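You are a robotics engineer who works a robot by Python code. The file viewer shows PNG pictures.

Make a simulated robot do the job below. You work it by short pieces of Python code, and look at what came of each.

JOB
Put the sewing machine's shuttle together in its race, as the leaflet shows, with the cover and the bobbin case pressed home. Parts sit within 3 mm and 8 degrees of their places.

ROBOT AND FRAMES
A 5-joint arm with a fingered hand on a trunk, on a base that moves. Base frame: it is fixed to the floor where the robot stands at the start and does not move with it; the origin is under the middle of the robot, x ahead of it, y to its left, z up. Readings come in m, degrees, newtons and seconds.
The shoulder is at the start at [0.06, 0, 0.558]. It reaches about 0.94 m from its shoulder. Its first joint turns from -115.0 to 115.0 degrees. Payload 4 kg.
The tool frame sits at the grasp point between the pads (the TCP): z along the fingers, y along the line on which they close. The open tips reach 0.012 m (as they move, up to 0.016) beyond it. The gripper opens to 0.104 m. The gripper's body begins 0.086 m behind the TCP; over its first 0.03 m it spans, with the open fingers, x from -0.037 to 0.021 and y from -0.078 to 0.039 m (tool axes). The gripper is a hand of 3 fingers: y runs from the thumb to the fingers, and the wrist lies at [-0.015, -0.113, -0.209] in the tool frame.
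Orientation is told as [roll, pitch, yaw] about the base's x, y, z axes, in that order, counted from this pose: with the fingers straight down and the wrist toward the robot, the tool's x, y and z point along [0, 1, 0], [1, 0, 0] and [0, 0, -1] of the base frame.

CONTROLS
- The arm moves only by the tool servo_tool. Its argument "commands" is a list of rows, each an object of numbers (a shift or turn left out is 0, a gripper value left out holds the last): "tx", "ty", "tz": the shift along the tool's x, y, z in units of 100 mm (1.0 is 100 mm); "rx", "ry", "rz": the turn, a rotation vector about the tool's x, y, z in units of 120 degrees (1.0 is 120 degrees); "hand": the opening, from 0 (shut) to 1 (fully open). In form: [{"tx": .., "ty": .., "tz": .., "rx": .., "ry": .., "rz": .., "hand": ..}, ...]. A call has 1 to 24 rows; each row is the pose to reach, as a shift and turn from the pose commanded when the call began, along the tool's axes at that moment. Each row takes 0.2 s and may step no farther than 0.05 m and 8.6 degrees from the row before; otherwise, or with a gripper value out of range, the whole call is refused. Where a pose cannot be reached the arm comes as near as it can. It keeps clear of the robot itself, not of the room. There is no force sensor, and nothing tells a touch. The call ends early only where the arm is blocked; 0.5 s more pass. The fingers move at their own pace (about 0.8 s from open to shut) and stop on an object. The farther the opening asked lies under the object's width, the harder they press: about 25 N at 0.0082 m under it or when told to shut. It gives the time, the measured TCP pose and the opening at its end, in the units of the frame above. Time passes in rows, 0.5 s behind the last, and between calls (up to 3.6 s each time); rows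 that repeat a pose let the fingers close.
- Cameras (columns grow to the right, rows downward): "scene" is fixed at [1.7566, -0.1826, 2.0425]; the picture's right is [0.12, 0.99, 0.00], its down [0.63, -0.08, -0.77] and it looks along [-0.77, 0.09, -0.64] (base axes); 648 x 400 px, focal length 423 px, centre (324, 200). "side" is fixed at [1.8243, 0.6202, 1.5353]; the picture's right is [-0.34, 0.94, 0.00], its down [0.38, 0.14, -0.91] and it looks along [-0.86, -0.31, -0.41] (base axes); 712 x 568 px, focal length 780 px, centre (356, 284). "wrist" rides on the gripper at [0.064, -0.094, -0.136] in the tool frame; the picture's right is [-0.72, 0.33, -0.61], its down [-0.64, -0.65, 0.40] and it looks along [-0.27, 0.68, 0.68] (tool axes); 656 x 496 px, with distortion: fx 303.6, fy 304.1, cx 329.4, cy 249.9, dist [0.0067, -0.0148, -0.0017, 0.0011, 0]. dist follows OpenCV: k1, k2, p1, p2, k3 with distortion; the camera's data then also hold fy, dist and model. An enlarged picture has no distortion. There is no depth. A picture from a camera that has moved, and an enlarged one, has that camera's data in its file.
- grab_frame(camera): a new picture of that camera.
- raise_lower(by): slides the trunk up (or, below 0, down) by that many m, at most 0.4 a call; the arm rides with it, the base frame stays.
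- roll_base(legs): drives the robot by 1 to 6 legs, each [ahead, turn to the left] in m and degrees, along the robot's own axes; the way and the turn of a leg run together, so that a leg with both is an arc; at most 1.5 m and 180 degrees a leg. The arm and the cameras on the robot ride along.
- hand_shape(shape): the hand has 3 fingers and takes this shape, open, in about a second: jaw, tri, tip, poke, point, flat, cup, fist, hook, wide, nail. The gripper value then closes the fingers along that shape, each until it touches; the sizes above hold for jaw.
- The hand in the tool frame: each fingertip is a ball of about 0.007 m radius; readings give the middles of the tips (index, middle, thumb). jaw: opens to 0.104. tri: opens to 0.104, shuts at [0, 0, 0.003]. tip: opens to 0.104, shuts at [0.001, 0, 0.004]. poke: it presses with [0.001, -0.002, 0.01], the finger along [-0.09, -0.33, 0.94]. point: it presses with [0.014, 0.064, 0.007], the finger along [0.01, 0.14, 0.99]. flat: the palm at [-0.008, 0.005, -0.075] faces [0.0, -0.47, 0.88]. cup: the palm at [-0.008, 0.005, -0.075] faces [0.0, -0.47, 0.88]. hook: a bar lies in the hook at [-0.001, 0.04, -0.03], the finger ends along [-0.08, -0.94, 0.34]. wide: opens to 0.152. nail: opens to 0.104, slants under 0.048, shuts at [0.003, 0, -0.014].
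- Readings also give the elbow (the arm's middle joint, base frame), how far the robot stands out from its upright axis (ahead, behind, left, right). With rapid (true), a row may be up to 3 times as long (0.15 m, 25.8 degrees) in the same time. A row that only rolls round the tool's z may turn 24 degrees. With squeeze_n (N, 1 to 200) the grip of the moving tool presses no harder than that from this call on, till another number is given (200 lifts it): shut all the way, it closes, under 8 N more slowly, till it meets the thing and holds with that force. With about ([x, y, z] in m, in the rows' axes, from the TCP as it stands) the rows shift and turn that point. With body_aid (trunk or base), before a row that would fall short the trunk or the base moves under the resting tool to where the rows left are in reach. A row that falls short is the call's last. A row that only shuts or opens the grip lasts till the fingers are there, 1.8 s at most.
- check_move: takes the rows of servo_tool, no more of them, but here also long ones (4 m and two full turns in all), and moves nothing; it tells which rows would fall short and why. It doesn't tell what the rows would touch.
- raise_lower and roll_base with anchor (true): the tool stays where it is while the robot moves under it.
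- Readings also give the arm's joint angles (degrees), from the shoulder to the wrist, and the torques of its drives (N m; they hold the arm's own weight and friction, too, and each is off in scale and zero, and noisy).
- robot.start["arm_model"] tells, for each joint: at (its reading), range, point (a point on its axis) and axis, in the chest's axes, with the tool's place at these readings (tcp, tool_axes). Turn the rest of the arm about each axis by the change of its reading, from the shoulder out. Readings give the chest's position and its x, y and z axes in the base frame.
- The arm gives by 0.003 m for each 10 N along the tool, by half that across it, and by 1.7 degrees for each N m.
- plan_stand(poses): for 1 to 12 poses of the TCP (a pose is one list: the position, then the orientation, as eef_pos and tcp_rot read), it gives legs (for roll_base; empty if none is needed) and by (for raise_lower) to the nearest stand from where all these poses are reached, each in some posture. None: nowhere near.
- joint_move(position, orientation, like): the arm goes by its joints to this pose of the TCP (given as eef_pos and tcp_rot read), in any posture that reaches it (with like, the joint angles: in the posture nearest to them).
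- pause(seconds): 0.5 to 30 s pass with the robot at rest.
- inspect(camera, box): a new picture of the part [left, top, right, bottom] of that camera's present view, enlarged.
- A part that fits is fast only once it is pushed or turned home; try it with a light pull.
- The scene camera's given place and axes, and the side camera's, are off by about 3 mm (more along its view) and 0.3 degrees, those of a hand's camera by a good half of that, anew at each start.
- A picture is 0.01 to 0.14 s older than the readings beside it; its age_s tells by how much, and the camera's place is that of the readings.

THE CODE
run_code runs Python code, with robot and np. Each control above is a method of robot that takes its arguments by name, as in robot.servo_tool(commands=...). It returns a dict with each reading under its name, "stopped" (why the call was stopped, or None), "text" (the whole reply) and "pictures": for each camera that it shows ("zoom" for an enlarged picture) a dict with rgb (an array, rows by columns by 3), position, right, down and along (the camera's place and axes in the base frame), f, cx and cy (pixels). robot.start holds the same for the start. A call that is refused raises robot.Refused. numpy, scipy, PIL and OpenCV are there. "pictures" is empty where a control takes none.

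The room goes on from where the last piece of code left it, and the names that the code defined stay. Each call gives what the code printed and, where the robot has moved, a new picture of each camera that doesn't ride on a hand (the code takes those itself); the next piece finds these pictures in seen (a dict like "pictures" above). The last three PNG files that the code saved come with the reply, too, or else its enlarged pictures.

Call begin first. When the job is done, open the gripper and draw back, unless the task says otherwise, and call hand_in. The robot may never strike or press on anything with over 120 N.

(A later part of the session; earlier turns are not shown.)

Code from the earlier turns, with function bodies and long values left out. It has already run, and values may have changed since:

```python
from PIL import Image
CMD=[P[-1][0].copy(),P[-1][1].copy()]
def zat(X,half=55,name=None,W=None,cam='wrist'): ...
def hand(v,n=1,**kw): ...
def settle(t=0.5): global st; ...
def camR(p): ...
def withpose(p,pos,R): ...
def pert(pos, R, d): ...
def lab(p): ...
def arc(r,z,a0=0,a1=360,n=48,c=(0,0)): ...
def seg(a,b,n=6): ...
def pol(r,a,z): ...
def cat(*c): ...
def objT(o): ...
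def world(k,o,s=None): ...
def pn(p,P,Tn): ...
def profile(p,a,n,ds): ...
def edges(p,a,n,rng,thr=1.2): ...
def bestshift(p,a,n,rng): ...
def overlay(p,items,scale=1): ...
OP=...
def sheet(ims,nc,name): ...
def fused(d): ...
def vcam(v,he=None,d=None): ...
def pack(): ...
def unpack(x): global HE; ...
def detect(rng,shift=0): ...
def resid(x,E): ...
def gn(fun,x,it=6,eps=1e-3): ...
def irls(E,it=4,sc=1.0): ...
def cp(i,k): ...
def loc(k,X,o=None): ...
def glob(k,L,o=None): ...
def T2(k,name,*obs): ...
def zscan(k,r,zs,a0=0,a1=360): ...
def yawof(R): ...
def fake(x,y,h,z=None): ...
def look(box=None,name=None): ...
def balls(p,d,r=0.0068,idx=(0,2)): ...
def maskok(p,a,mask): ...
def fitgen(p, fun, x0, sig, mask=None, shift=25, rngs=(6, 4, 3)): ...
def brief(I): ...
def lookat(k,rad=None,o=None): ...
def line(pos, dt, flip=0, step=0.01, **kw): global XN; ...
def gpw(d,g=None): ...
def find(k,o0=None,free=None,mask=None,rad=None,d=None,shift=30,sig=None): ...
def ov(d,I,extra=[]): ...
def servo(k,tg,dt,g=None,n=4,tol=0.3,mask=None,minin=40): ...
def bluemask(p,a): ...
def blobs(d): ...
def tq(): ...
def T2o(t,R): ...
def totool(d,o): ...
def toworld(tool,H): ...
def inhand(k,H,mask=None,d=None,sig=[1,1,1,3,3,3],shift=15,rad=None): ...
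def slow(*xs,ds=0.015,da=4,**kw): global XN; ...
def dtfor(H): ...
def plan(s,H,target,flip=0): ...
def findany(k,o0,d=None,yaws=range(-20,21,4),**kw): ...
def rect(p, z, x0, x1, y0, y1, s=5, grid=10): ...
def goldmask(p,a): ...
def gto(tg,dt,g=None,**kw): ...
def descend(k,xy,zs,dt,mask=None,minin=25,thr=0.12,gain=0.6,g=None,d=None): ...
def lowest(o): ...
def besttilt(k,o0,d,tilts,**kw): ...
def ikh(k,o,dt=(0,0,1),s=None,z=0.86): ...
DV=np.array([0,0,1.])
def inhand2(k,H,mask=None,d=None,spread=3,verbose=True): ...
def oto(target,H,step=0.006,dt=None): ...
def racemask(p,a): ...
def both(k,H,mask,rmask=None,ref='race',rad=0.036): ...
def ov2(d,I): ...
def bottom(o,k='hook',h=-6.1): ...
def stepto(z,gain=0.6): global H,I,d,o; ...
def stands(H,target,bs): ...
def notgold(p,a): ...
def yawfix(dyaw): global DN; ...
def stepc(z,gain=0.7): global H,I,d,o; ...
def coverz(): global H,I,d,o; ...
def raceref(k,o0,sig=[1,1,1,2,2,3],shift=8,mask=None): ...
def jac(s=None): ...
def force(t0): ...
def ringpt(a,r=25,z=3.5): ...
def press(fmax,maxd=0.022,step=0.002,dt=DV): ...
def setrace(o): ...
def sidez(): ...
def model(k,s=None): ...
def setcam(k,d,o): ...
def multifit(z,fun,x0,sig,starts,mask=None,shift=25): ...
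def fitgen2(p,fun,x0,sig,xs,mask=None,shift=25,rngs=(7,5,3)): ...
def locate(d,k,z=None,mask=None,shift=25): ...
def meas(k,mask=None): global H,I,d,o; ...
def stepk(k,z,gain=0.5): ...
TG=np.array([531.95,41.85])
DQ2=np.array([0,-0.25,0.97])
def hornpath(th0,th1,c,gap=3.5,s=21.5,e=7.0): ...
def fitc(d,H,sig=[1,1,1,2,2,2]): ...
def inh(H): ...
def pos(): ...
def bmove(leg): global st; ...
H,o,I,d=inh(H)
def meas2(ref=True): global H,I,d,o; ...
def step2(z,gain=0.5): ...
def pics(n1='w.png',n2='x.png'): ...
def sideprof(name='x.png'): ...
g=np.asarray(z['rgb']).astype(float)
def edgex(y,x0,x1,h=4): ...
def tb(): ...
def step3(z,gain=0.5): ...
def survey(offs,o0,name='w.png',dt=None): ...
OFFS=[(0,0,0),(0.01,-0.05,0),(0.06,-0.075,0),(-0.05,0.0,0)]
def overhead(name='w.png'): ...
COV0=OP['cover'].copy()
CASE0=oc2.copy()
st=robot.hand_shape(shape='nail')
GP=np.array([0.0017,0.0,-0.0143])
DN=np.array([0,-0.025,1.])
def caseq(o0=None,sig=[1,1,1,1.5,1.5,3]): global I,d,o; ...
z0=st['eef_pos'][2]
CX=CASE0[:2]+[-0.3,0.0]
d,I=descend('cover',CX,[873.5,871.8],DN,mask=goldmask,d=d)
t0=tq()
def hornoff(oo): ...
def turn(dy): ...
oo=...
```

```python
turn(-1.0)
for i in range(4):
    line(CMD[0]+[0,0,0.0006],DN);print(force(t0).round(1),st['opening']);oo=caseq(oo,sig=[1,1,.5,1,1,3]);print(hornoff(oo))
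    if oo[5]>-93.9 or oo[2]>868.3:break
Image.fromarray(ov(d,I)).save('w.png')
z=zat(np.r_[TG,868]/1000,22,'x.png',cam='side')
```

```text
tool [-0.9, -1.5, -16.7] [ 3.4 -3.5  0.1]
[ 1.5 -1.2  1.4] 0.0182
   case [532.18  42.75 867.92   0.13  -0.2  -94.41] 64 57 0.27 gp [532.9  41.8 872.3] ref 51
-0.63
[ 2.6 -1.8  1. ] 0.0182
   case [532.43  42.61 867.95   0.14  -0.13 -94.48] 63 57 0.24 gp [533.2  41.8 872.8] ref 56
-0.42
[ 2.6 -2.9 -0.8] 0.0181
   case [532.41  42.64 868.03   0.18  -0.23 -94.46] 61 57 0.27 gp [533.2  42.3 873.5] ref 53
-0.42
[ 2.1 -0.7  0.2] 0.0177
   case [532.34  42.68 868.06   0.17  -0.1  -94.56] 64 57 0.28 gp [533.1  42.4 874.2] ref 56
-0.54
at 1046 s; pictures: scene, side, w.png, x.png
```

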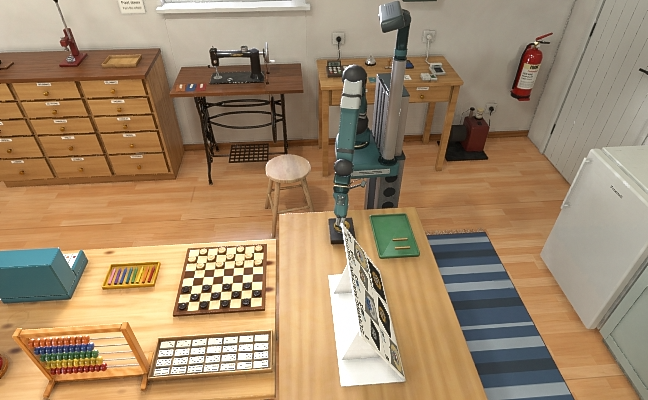

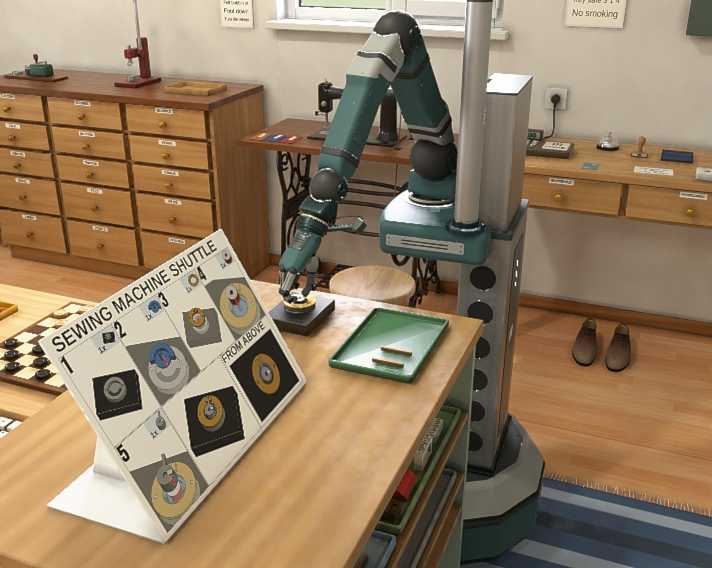

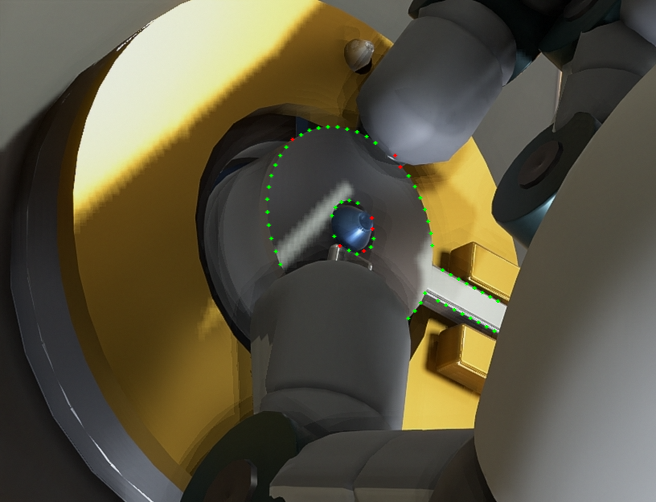

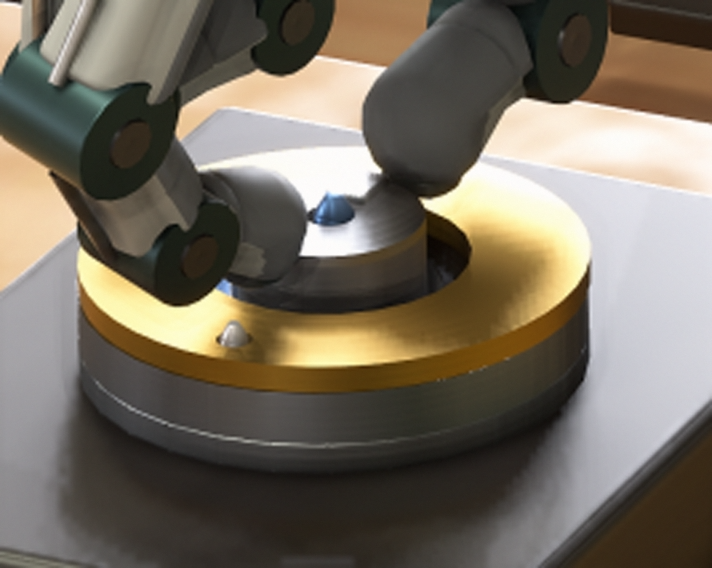

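```python
for i in range(6):
    line(CMD[0]+[0,0,0.0007],DN);F=force(t0);print(i,F.round(1),st['opening'])
    oo=caseq(oo);print(hornoff(oo))
    if np.linalg.norm(oo[:3]-CASE0[:3])>0.4 or np.abs(oo[3:5]).max()>1 or F[2]<-6 or st['opening']<0.0135:break
hand(0.29,3);print(st['opening'])
line(CMD[0]+[0,0,0.004],DN,step=0.002)
oo=caseq(np.r_[oo[:2],867.8,0,0,oo[5]],sig=[1,1,.4,.3,.3,3]);print(hornoff(oo))
Image.fromarray(ov(d,I)).save('w.png')
z=zat(np.r_[TG,868]/1000,22,'x.png',cam='side')
```

```text
0 [ 3.2 -1.  -2.1] 0.0177
   case [532.32  42.71 868.12   0.2   -0.12 -94.52] 65 58 0.32 gp [533.1  42.4 874.3] ref 56
-0.55
1 [ 2.6 -0.8 -1.2] 0.0177
   case [532.31  42.71 868.11   0.21  -0.07 -94.51] 66 57 0.26 gp [533.1  42.4 874.3] ref 56
-0.55
2 [ 3.2 -0.6 -2.2] 0.0176
   case [532.2   42.74 867.83   0.39  -0.4  -94.43] 47 40 0.32 gp [531.7  42.6 876.7] ref 58
-0.61
0.0305
   case [532.46  42.53 867.92   0.03  -0.01 -94.69] 68 64 0.22 gp [532.1  42.7 880.2] ref 68
-0.48
at 1056 s; pictures: scene, side, w.png, x.png
```

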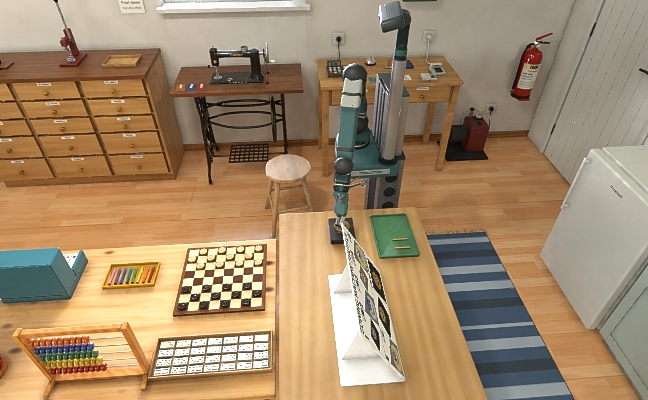

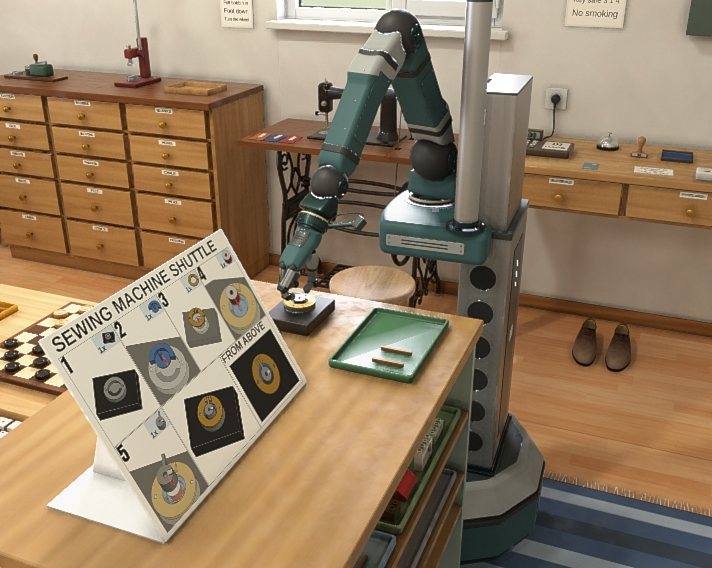

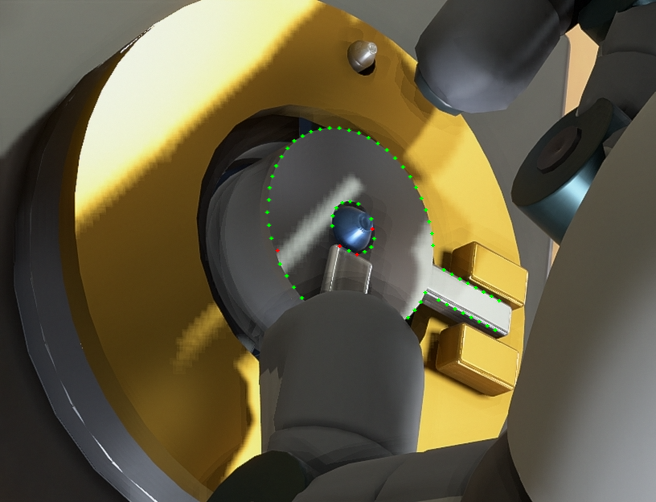

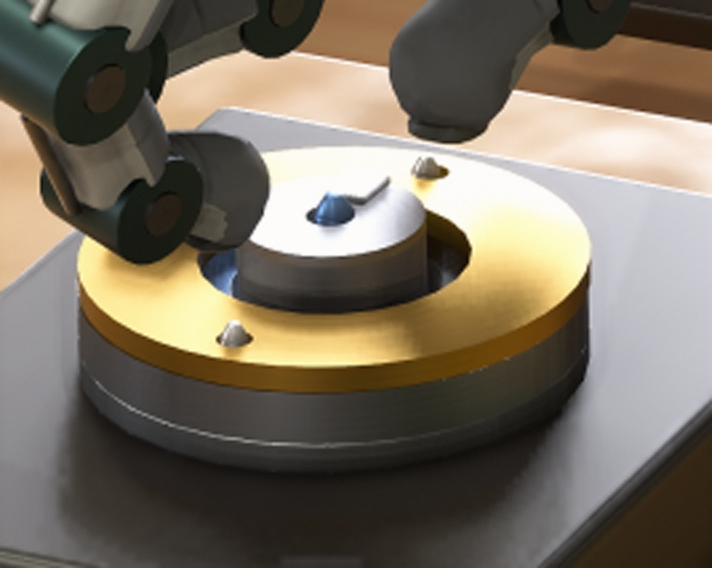

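```python
DN=np.array([-0.005,-0.025,1.]);CX=CASE0[:2]+[-0.4,0.1]
gto([*CX,879],DN,step=0.002)
d=lookat('cover');I=locate(d,'cover',mask=goldmask)
d,I=descend('cover',CX,[874.5,872.5,871.0],DN,mask=goldmask,d=d)
t0=tq()
hand(0,4,squeeze_n=4);print(st['opening'],st['fingertips'],force(t0).round(1))
oo=caseq(np.r_[CASE0[:5],-94.5])
for i in range(9):
    line(CMD[0]+[-0.0001,0,0.0007],DN);F=force(t0);print(i,F.round(1),st['opening'])
    oo=caseq(oo);print(hornoff(oo))
    if np.linalg.norm(oo[:3]-CASE0[:3])>0.45 or np.abs(oo[3:5]).max()>1 or F[2]<-6 or st['opening']<0.0135 or gpw(d)[2]>0.876:break
ims=[zat(np.r_[TG,868]/1000,22,cam='side')['rgb']]
hand(0.29,3);print(st['opening'])
line(CMD[0]+[0,0,0.005],DN,step=0.002)
oo=caseq(np.r_[oo[:2],867.8,0,0,oo[5]],sig=[1,1,.4,.3,.3,3]);print(hornoff(oo))
Image.fromarray(ov(d,I)).save('w.png')
ims.append(zat(np.r_[TG,868]/1000,22,cam='side')['rgb']);sheet(ims,2,'x.png')
```

```text
874.5 [531.61  43.24 874.32] 60 56 0.22 [  0.12 -13.54  -5.47  -0.68   0.07]
872.5 [531.69  42.28 872.49] 60 56 0.23 [  0.04 -13.58  -5.34  -0.67   0.07]
871.0 [531.95  42.92 870.86] 57 54 0.16 [  0.05 -13.52  -5.43  -0.67   0.07]
0.0187 [[0.0036, 0.0161, -0.0138], [-0.0088, -0.0033, -0.0551], [0.0021, -0.0186, -0.0145]] [ 2.  -2.   1.1]
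   case [532.37  42.67 868.1    0.21  -0.17 -94.4 ] 59 54 0.21 gp [532.5  42.4 871.3] ref 52
0 [ 1.8 -2.   1.3] 0.0187
   case [532.34  42.7  868.13   0.25  -0.07 -94.34] 59 54 0.19 gp [532.5  42.4 871.3] ref 54
-0.45
1 [ 2.2 -3.2  0.2] 0.0184
   case [532.28  42.74 868.2    0.2   -0.1  -94.39] 60 54 0.2 gp [532.6  43.2 871.9] ref 58
-0.53
2 [ 1.   0.2 -0.1] 0.0184
   case [531.43  43.28 868.11  -1.89  -0.06 -93.36] 60 55 0.28 gp [531.8  43.4 872.6] ref 58
-0.96
0.0296
   case [531.38  43.18 867.8    0.04   0.03 -92.88] 67 63 0.19 gp [531.5  43.6 878.2] ref 64
-0.8
at 1068 s; pictures: scene, side, w.png, x.png
```

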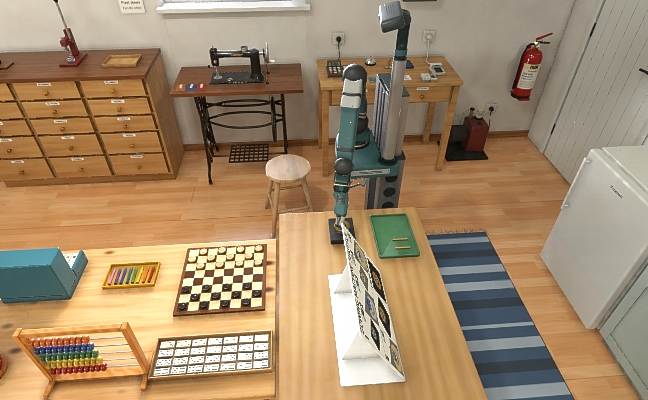

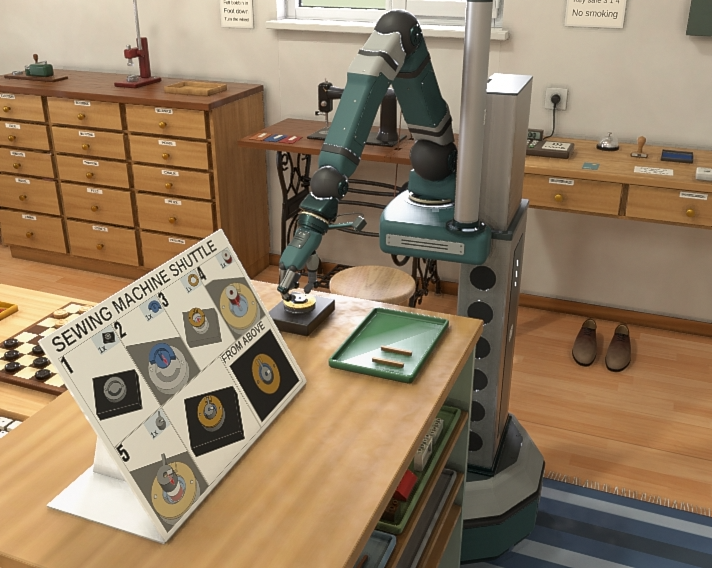

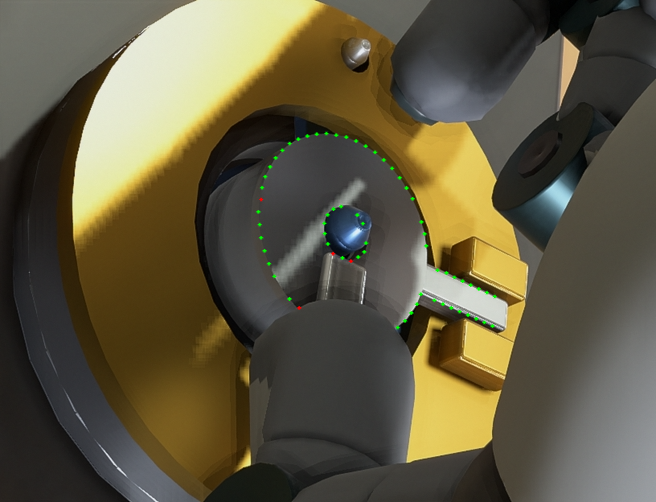

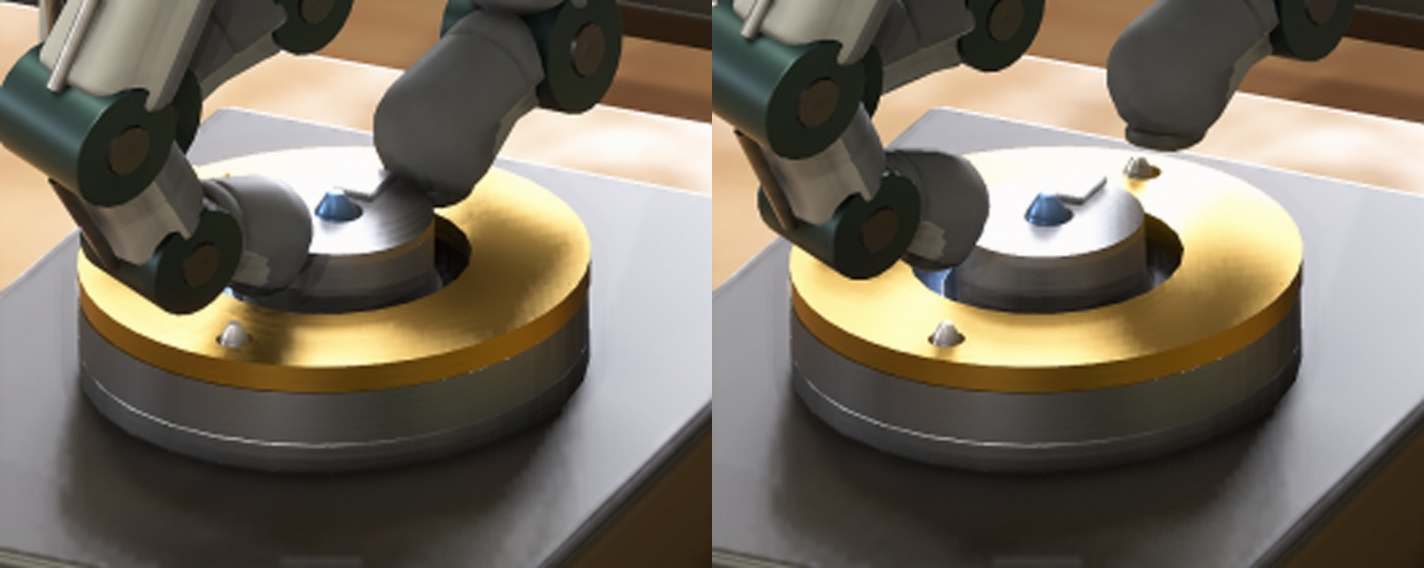

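```python
OP['case']=oo.copy()
line(CMD[0]+[0,0,0.02],DN,step=0.004)
line([0.528,0.05,0.915],DV,step=0.01)
st=robot.hand_shape(shape='poke');hand(0,4,squeeze_n=200);print(st['fingertips'],st['opening'])
GP=np.array([0.002,0.0005,0.003])
def covedge():
    z=zat(np.r_[TG,868]/1000,22,cam='side');global g;g=np.asarray(z['rgb']).astype(float);print('   cover edges',edgex(258,60,95)[0],edgex(258,570,605)[0]);return z['rgb']
def presspt(PX,ztop,f,zz=890):
    global d,I
    gto([*PX,zz],DQ2,step=0.005)
    d=lookat('cover');I=locate(d,'cover',mask=goldmask);print((gpw(d)*1000).round(2),I['n'],I['inl'],I['med'],I['x'].round(1),tq())
    d,I=descend('cover',PX,[ztop+13,ztop+10],DQ2,mask=goldmask,d=d)
    t0,p0=press(f,maxd=0.018,step=0.0012,dt=DQ2)
    settle(2.0);print(force(t0).round(1))
    a=covedge()
    line(p0+[0,0,0.008],DQ2,step=0.0012)
    return [a,covedge()]
covedge()
ims=presspt(glob('cover',[-24.5,0,0],COV0)[:2]*1000,862.6,9)
sheet(ims,2,'x.png')
```

```text
[[0.0018, 0.0012, 0.0031], [-0.0088, -0.0043, -0.0474], [0.0064, -0.0027, -0.0409]] 0.0
   cover edges 77.2 588.9
[533.59  66.95 887.32] 65 64 0.16 [ 0.5 -0.2  0.2  0.   0.  -0. ] [  0.09 -12.16  -5.28  -0.77   0.08]
875.6 [532.78  68.07 875.93] 45 45 0.29 [  0.1  -12.33  -5.01  -0.79   0.09]
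872.6 [533.33  66.96 871.64] 32 31 0.16 [  0.05 -12.27  -4.93  -0.8    0.09]
1.2 0.1 [-1.7  0.2  1.4] [0.0018, 0.0012, 0.0031]
2.4 2.4 [-0.2 -0.1  0.6] [0.0018, 0.0012, 0.0031]
3.6 2.4 [ 0.5 -0.6  2.4] [0.0018, 0.0012, 0.0031]
4.8 2.4 [-0.6 -0.7  5.1] [0.0018, 0.0012, 0.0031]
6.0 3.0 [-1.5 -0.7  7.9] [0.0024, 0.0005, 0.0025]
7.2 3.1 [-0.1 -0.3  9.4] [0.0024, 0.0005, 0.0025]
[ 0.4 -0.7  8.2]
   cover edges 74.3 586.2
   cover edges 74.4 586.2
at 1086 s; pictures: scene, side, x.png
```

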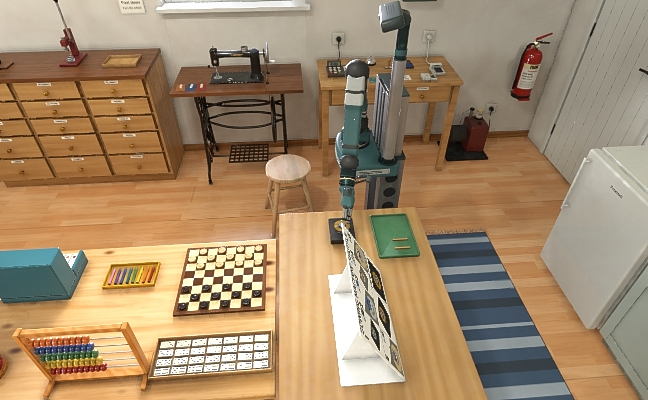

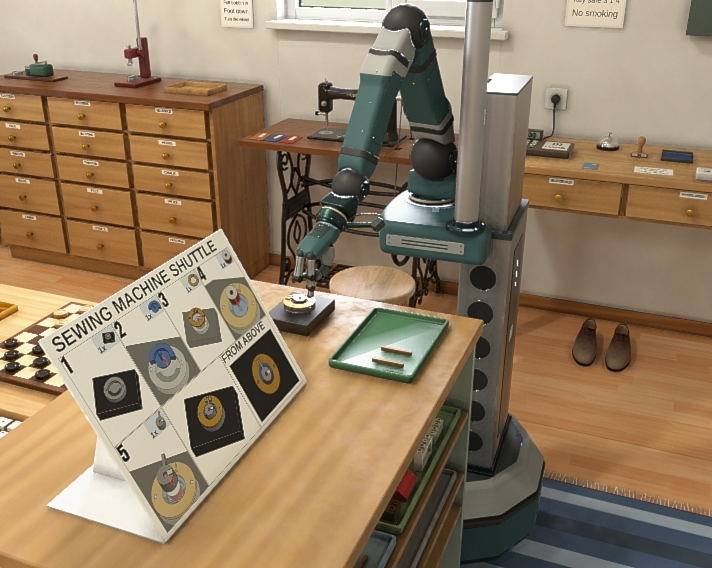

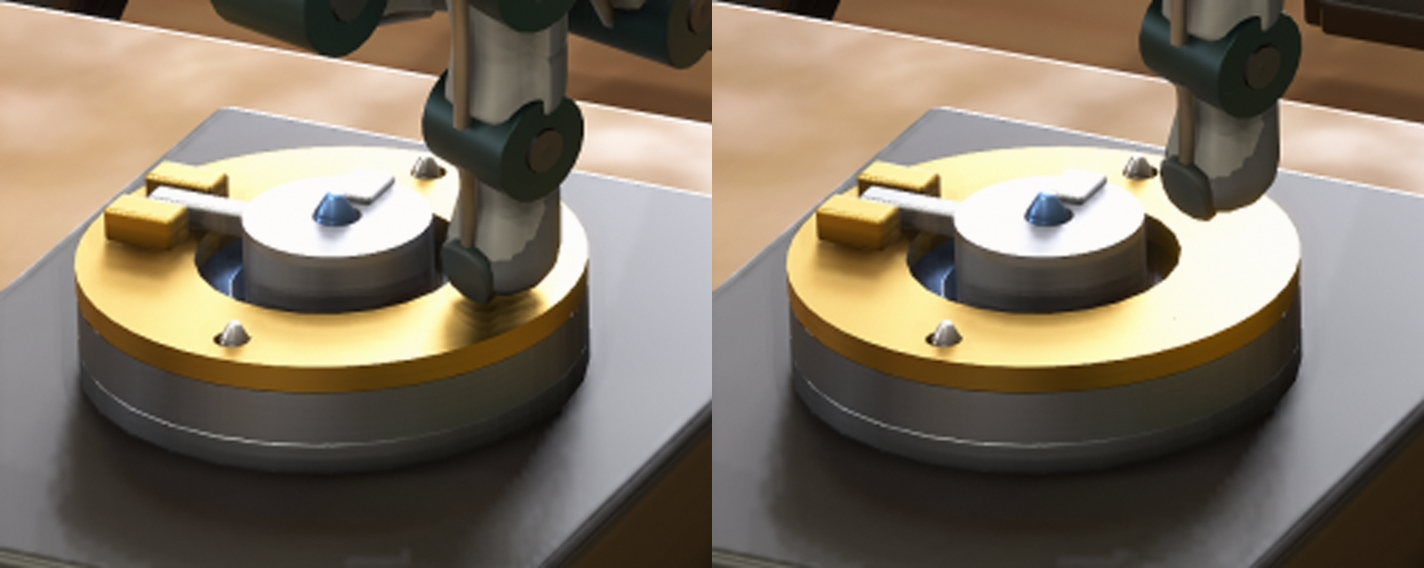

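```python
line(CMD[0]+[0,0,0.025],DV,step=0.006)
st=robot.hand_shape(shape='tri');hand(0.7,3,squeeze_n=200)
OP['cover']=COV0+[0,0,0,0,0,-0.65]
overhead()
```

```text
at 1101 s; pictures: scene, side, w.png
```

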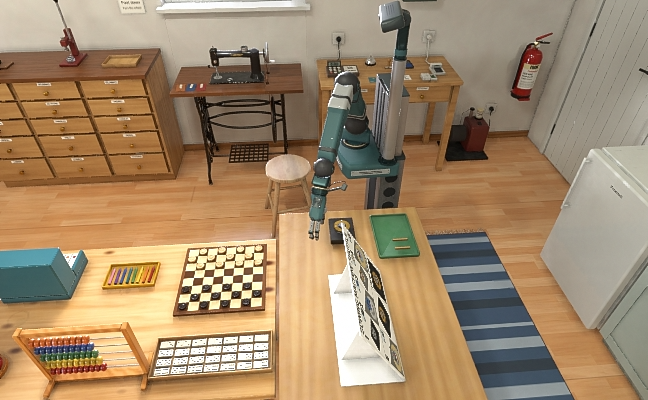

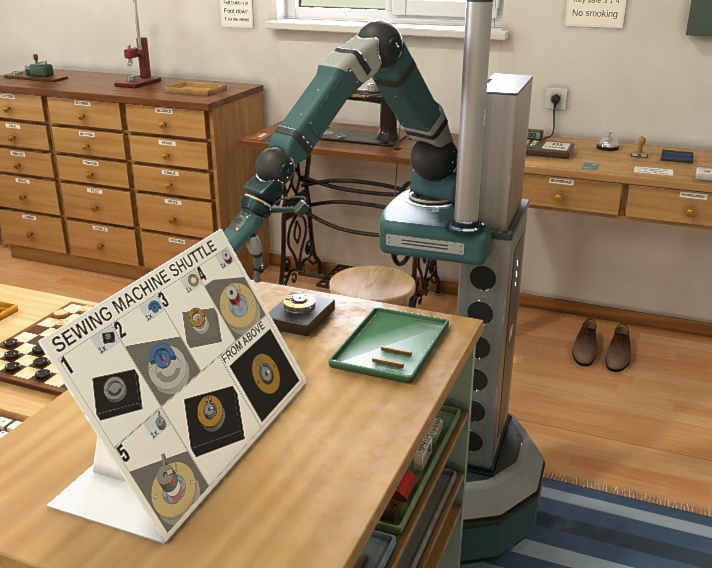

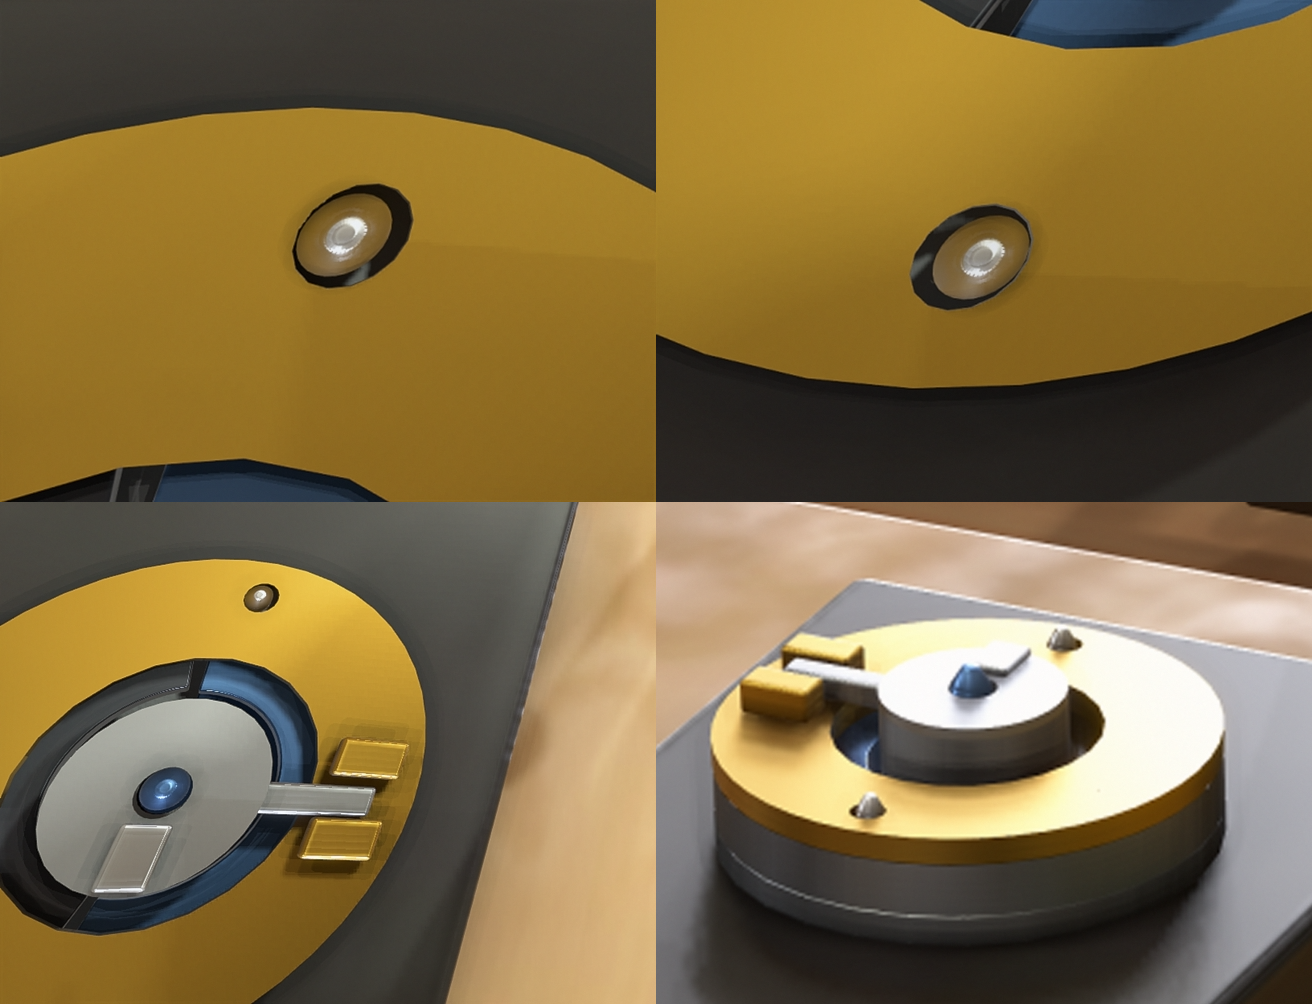

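```python
line([0.53,0.03,0.915],DV,step=0.012)
oo=caseq(OP['case'],sig=[1,1,.4,.3,.3,3])
st=robot.hand_shape(shape='poke');hand(0,4,squeeze_n=200)
GP=np.array([0.002,0.0005,0.003])
ims=presspt(glob('case',[7.8,0,0],oo)[:2]*1000+[0.4,0],867.7,7.5)
line(CMD[0]+[0,0,0.025],DV,step=0.006)
st=robot.hand_shape(shape='tri');hand(0.7,3,squeeze_n=200)
oc5=survey(OFFS,np.r_[CASE0[:2],868.0,0,0,-93.2],name='w.png')
sheet(ims,2,'x.png')
```

```text
case [531.4   43.12 867.74   0.05   0.   -93.41] 77 73 0.17 gp [530.7  32.4 909.4] ref 93
[530.83  35.92 887.42] 105 103 0.16 [ 0.  -0.2  1.3  0.  -0.  -0. ] [  0.09 -12.16  -5.39  -0.77   0.09]
880.7 [531.33  35.29 880.26] 105 102 0.16 [  0.08 -12.5   -5.14  -0.82   0.09]
877.7 [530.5   35.45 878.11] 106 103 0.16 [  0.05 -12.29  -5.11  -0.84   0.07]
1.2 2.3 [-0.9  0.1  0.6] [0.0028, 0.0005, 0.0035]
2.4 2.9 [ 1.6 -0.3 -1.7] [0.0028, 0.0005, 0.0035]
3.6 3.8 [ 1.6 -1.   0.2] [0.002, 0.0011, 0.0032]
4.8 3.7 [-0.5 -0.6  4.5] [0.0021, 0.0017, 0.0037]
6.0 3.8 [-0.1 -1.1  7.5] [0.0021, 0.0009, 0.0025]
[ 5.  -2.4  6.5]
   cover edges 74.3 586.2
   cover edges 74.4 586.2
(0, 0, 0) 97 97 0.17 [-0.19  0.75  0.15] [532.4   42.59 868.     0.    -0.   -93.2 ] 80 79 0.12 [ 0.43 -0.53 -1.  ]
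(0.01, -0.05, 0) 111 111 0.2 [-0.06  0.37 -0.36] [532.39  42.62 868.    -0.    -0.   -93.27] 79 77 0.13 [ 0.32 -0.27 -1.  ]
(0.06, -0.075, 0) 109 108 0.17 [0.09 1.26 0.59] [532.35  42.64 868.    -0.    -0.   -93.31] 78 77 0.19 [ 0.02 -0.12 -1.  ]
(-0.05, 0.0, 0) 115 111 0.21 [-0.11  0.28  0.09] [532.41  42.58 868.     0.     0.   -93.02] 80 79 0.16 [ 0.7  -0.54 -1.  ]
RESULT [532.35  42.65 868.1    0.     0.   -93.2 ] [-0.01 -0.   -0.01 -0.    0.01 -0.01  0.01  0.01]
at 1130 s; pictures: scene, side, w.png, x.png
```

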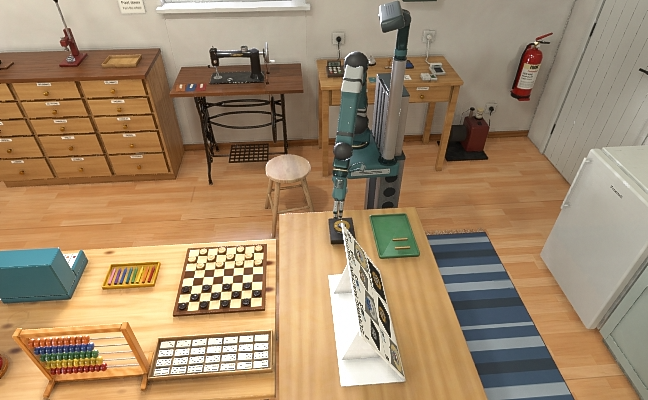

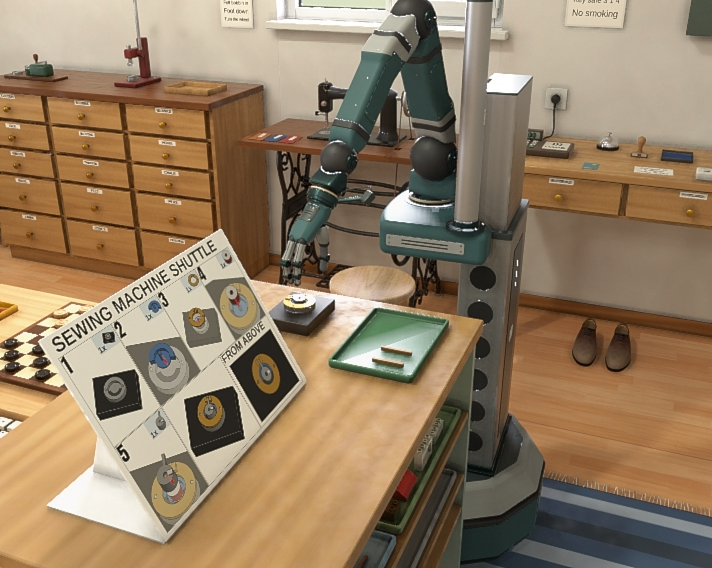

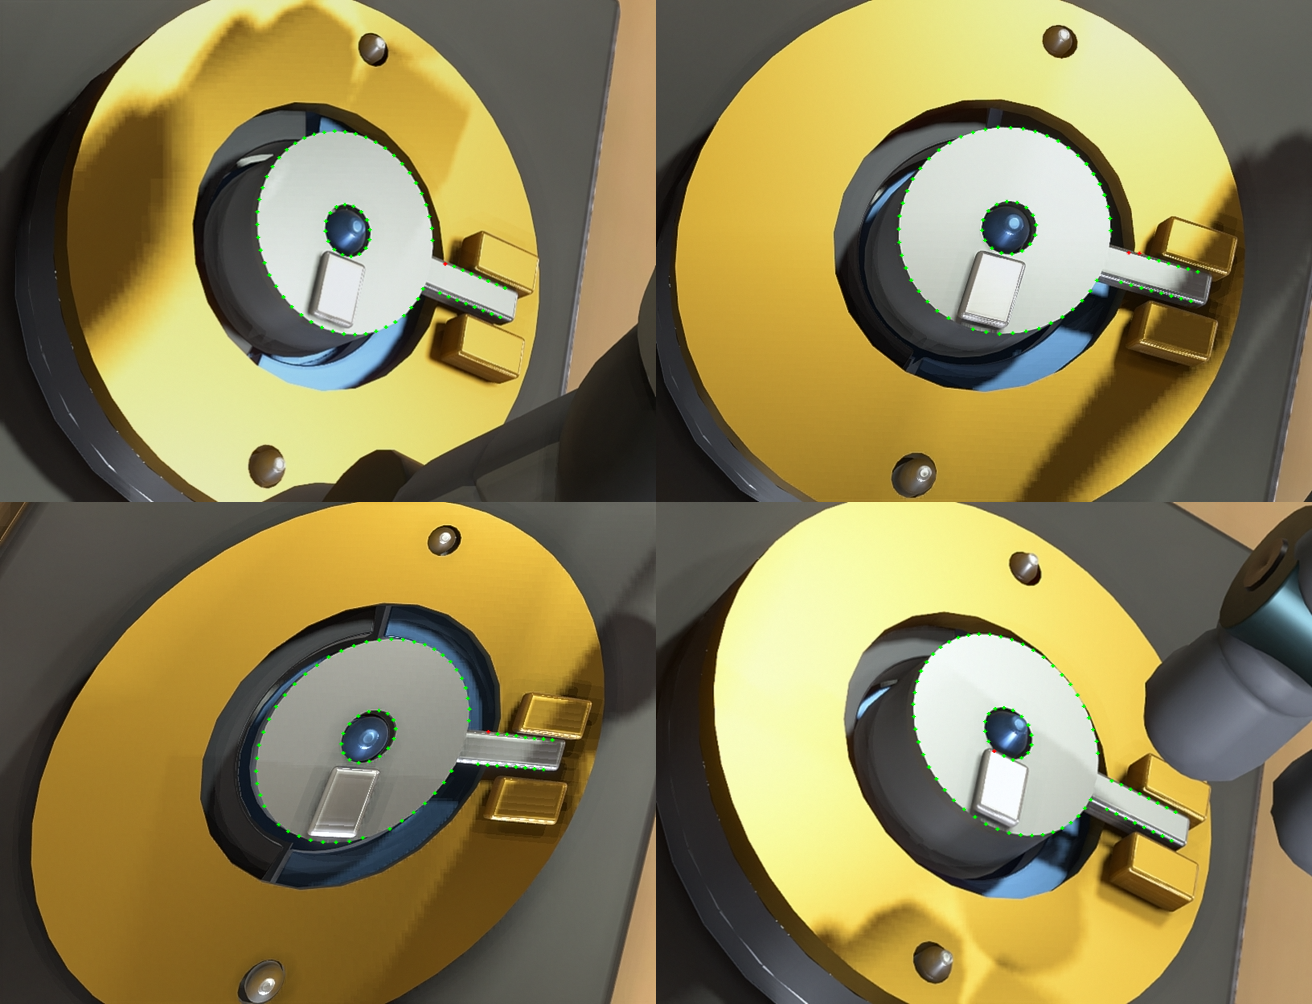

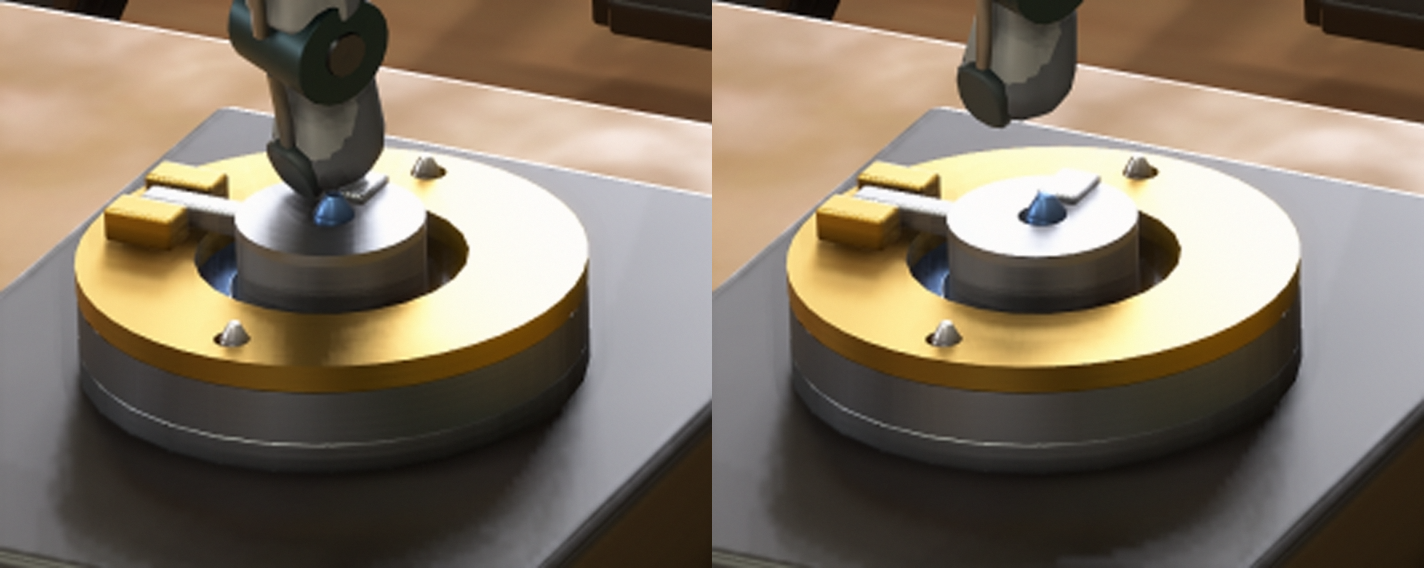

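```python
overhead('w.png')
hand(1.0,4,squeeze_n=200)
line(np.r_[CMD[0][:2],0.96],DV,step=0.015)
line([0.47,0.02,1.06],DV,step=0.02)
settle(8);print(st['eef_pos'],st['opening'],st['stopped'])
Image.fromarray(covedge()).save('x.png')
z=robot.inspect(camera='side',box=[30,220,330,550])['pictures']['zoom'];Image.fromarray(np.asarray(z['rgb'])).save('y.png')
```

```text
[0.468, 0.0206, 1.0572] 0.1035 None
   cover edges 74.4 586.2
at 1156 s; pictures: scene, side, w.png, x.png, y.png
```

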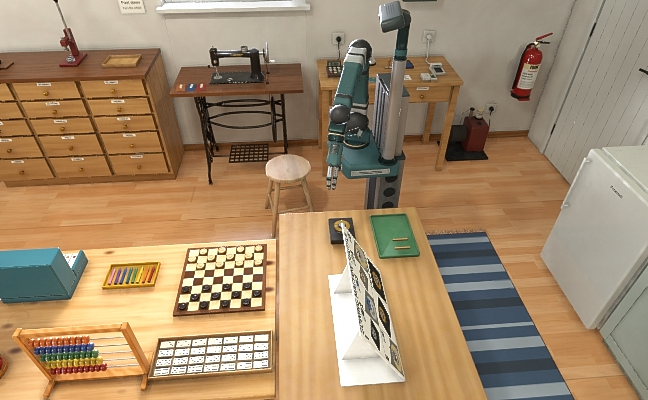

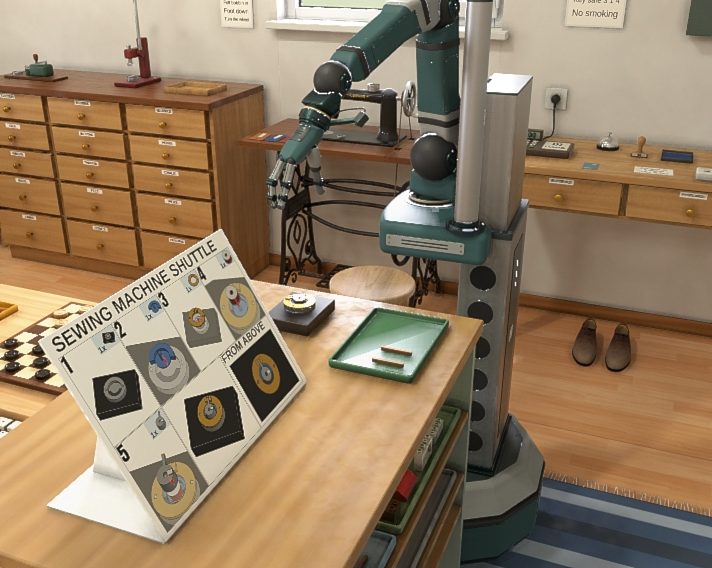

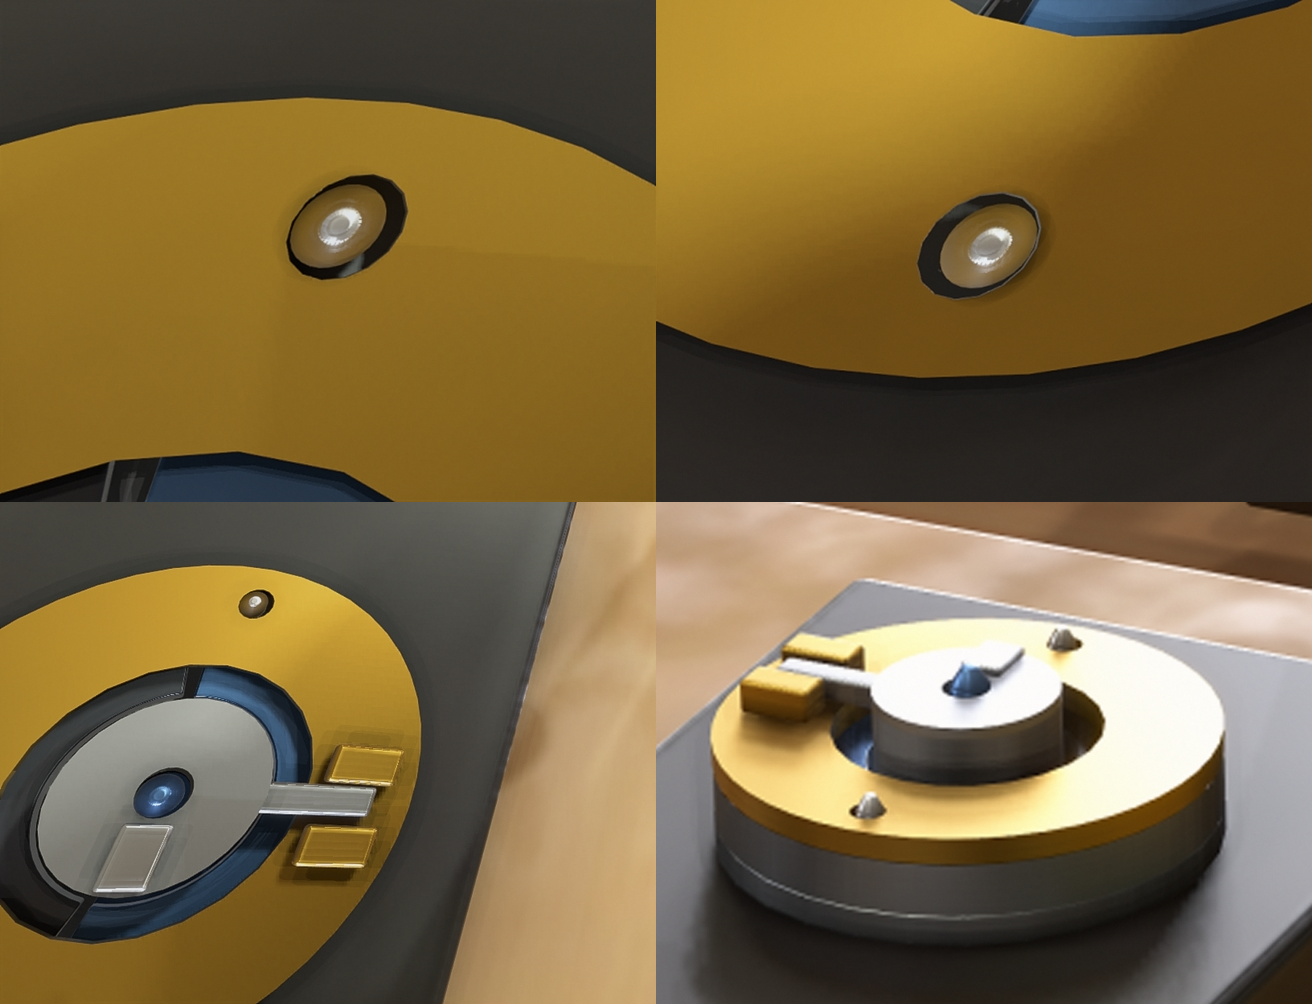

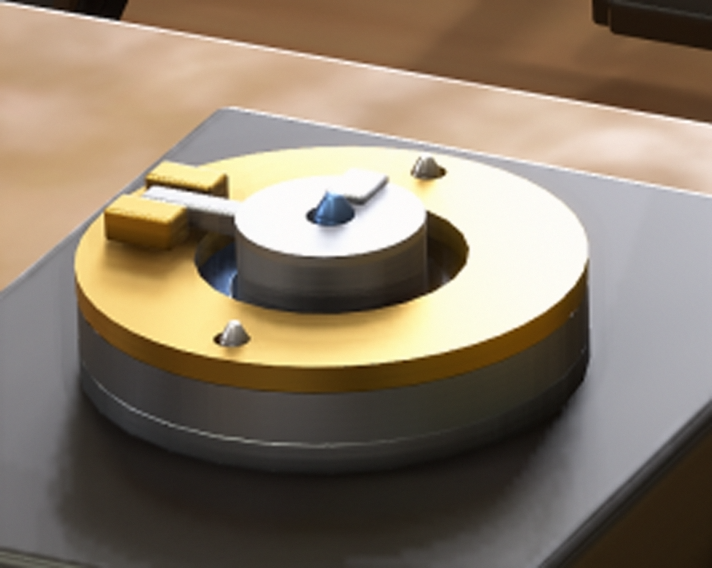

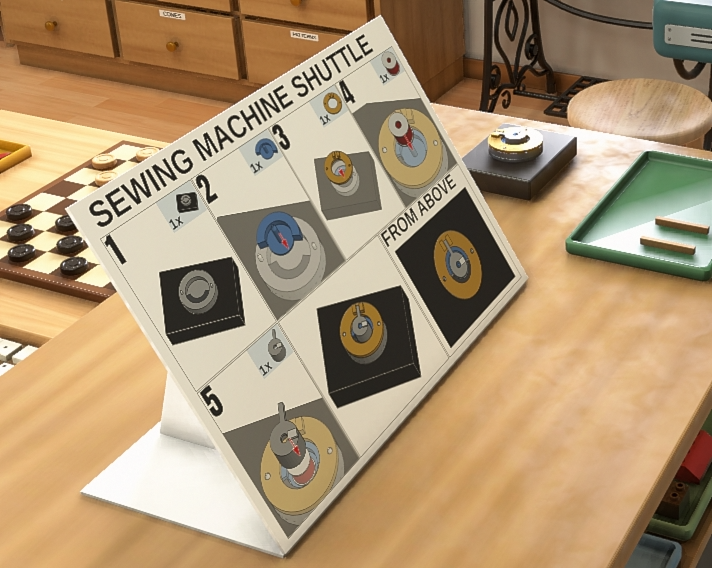

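Request:
hand_in()

```text
Handed in.
```

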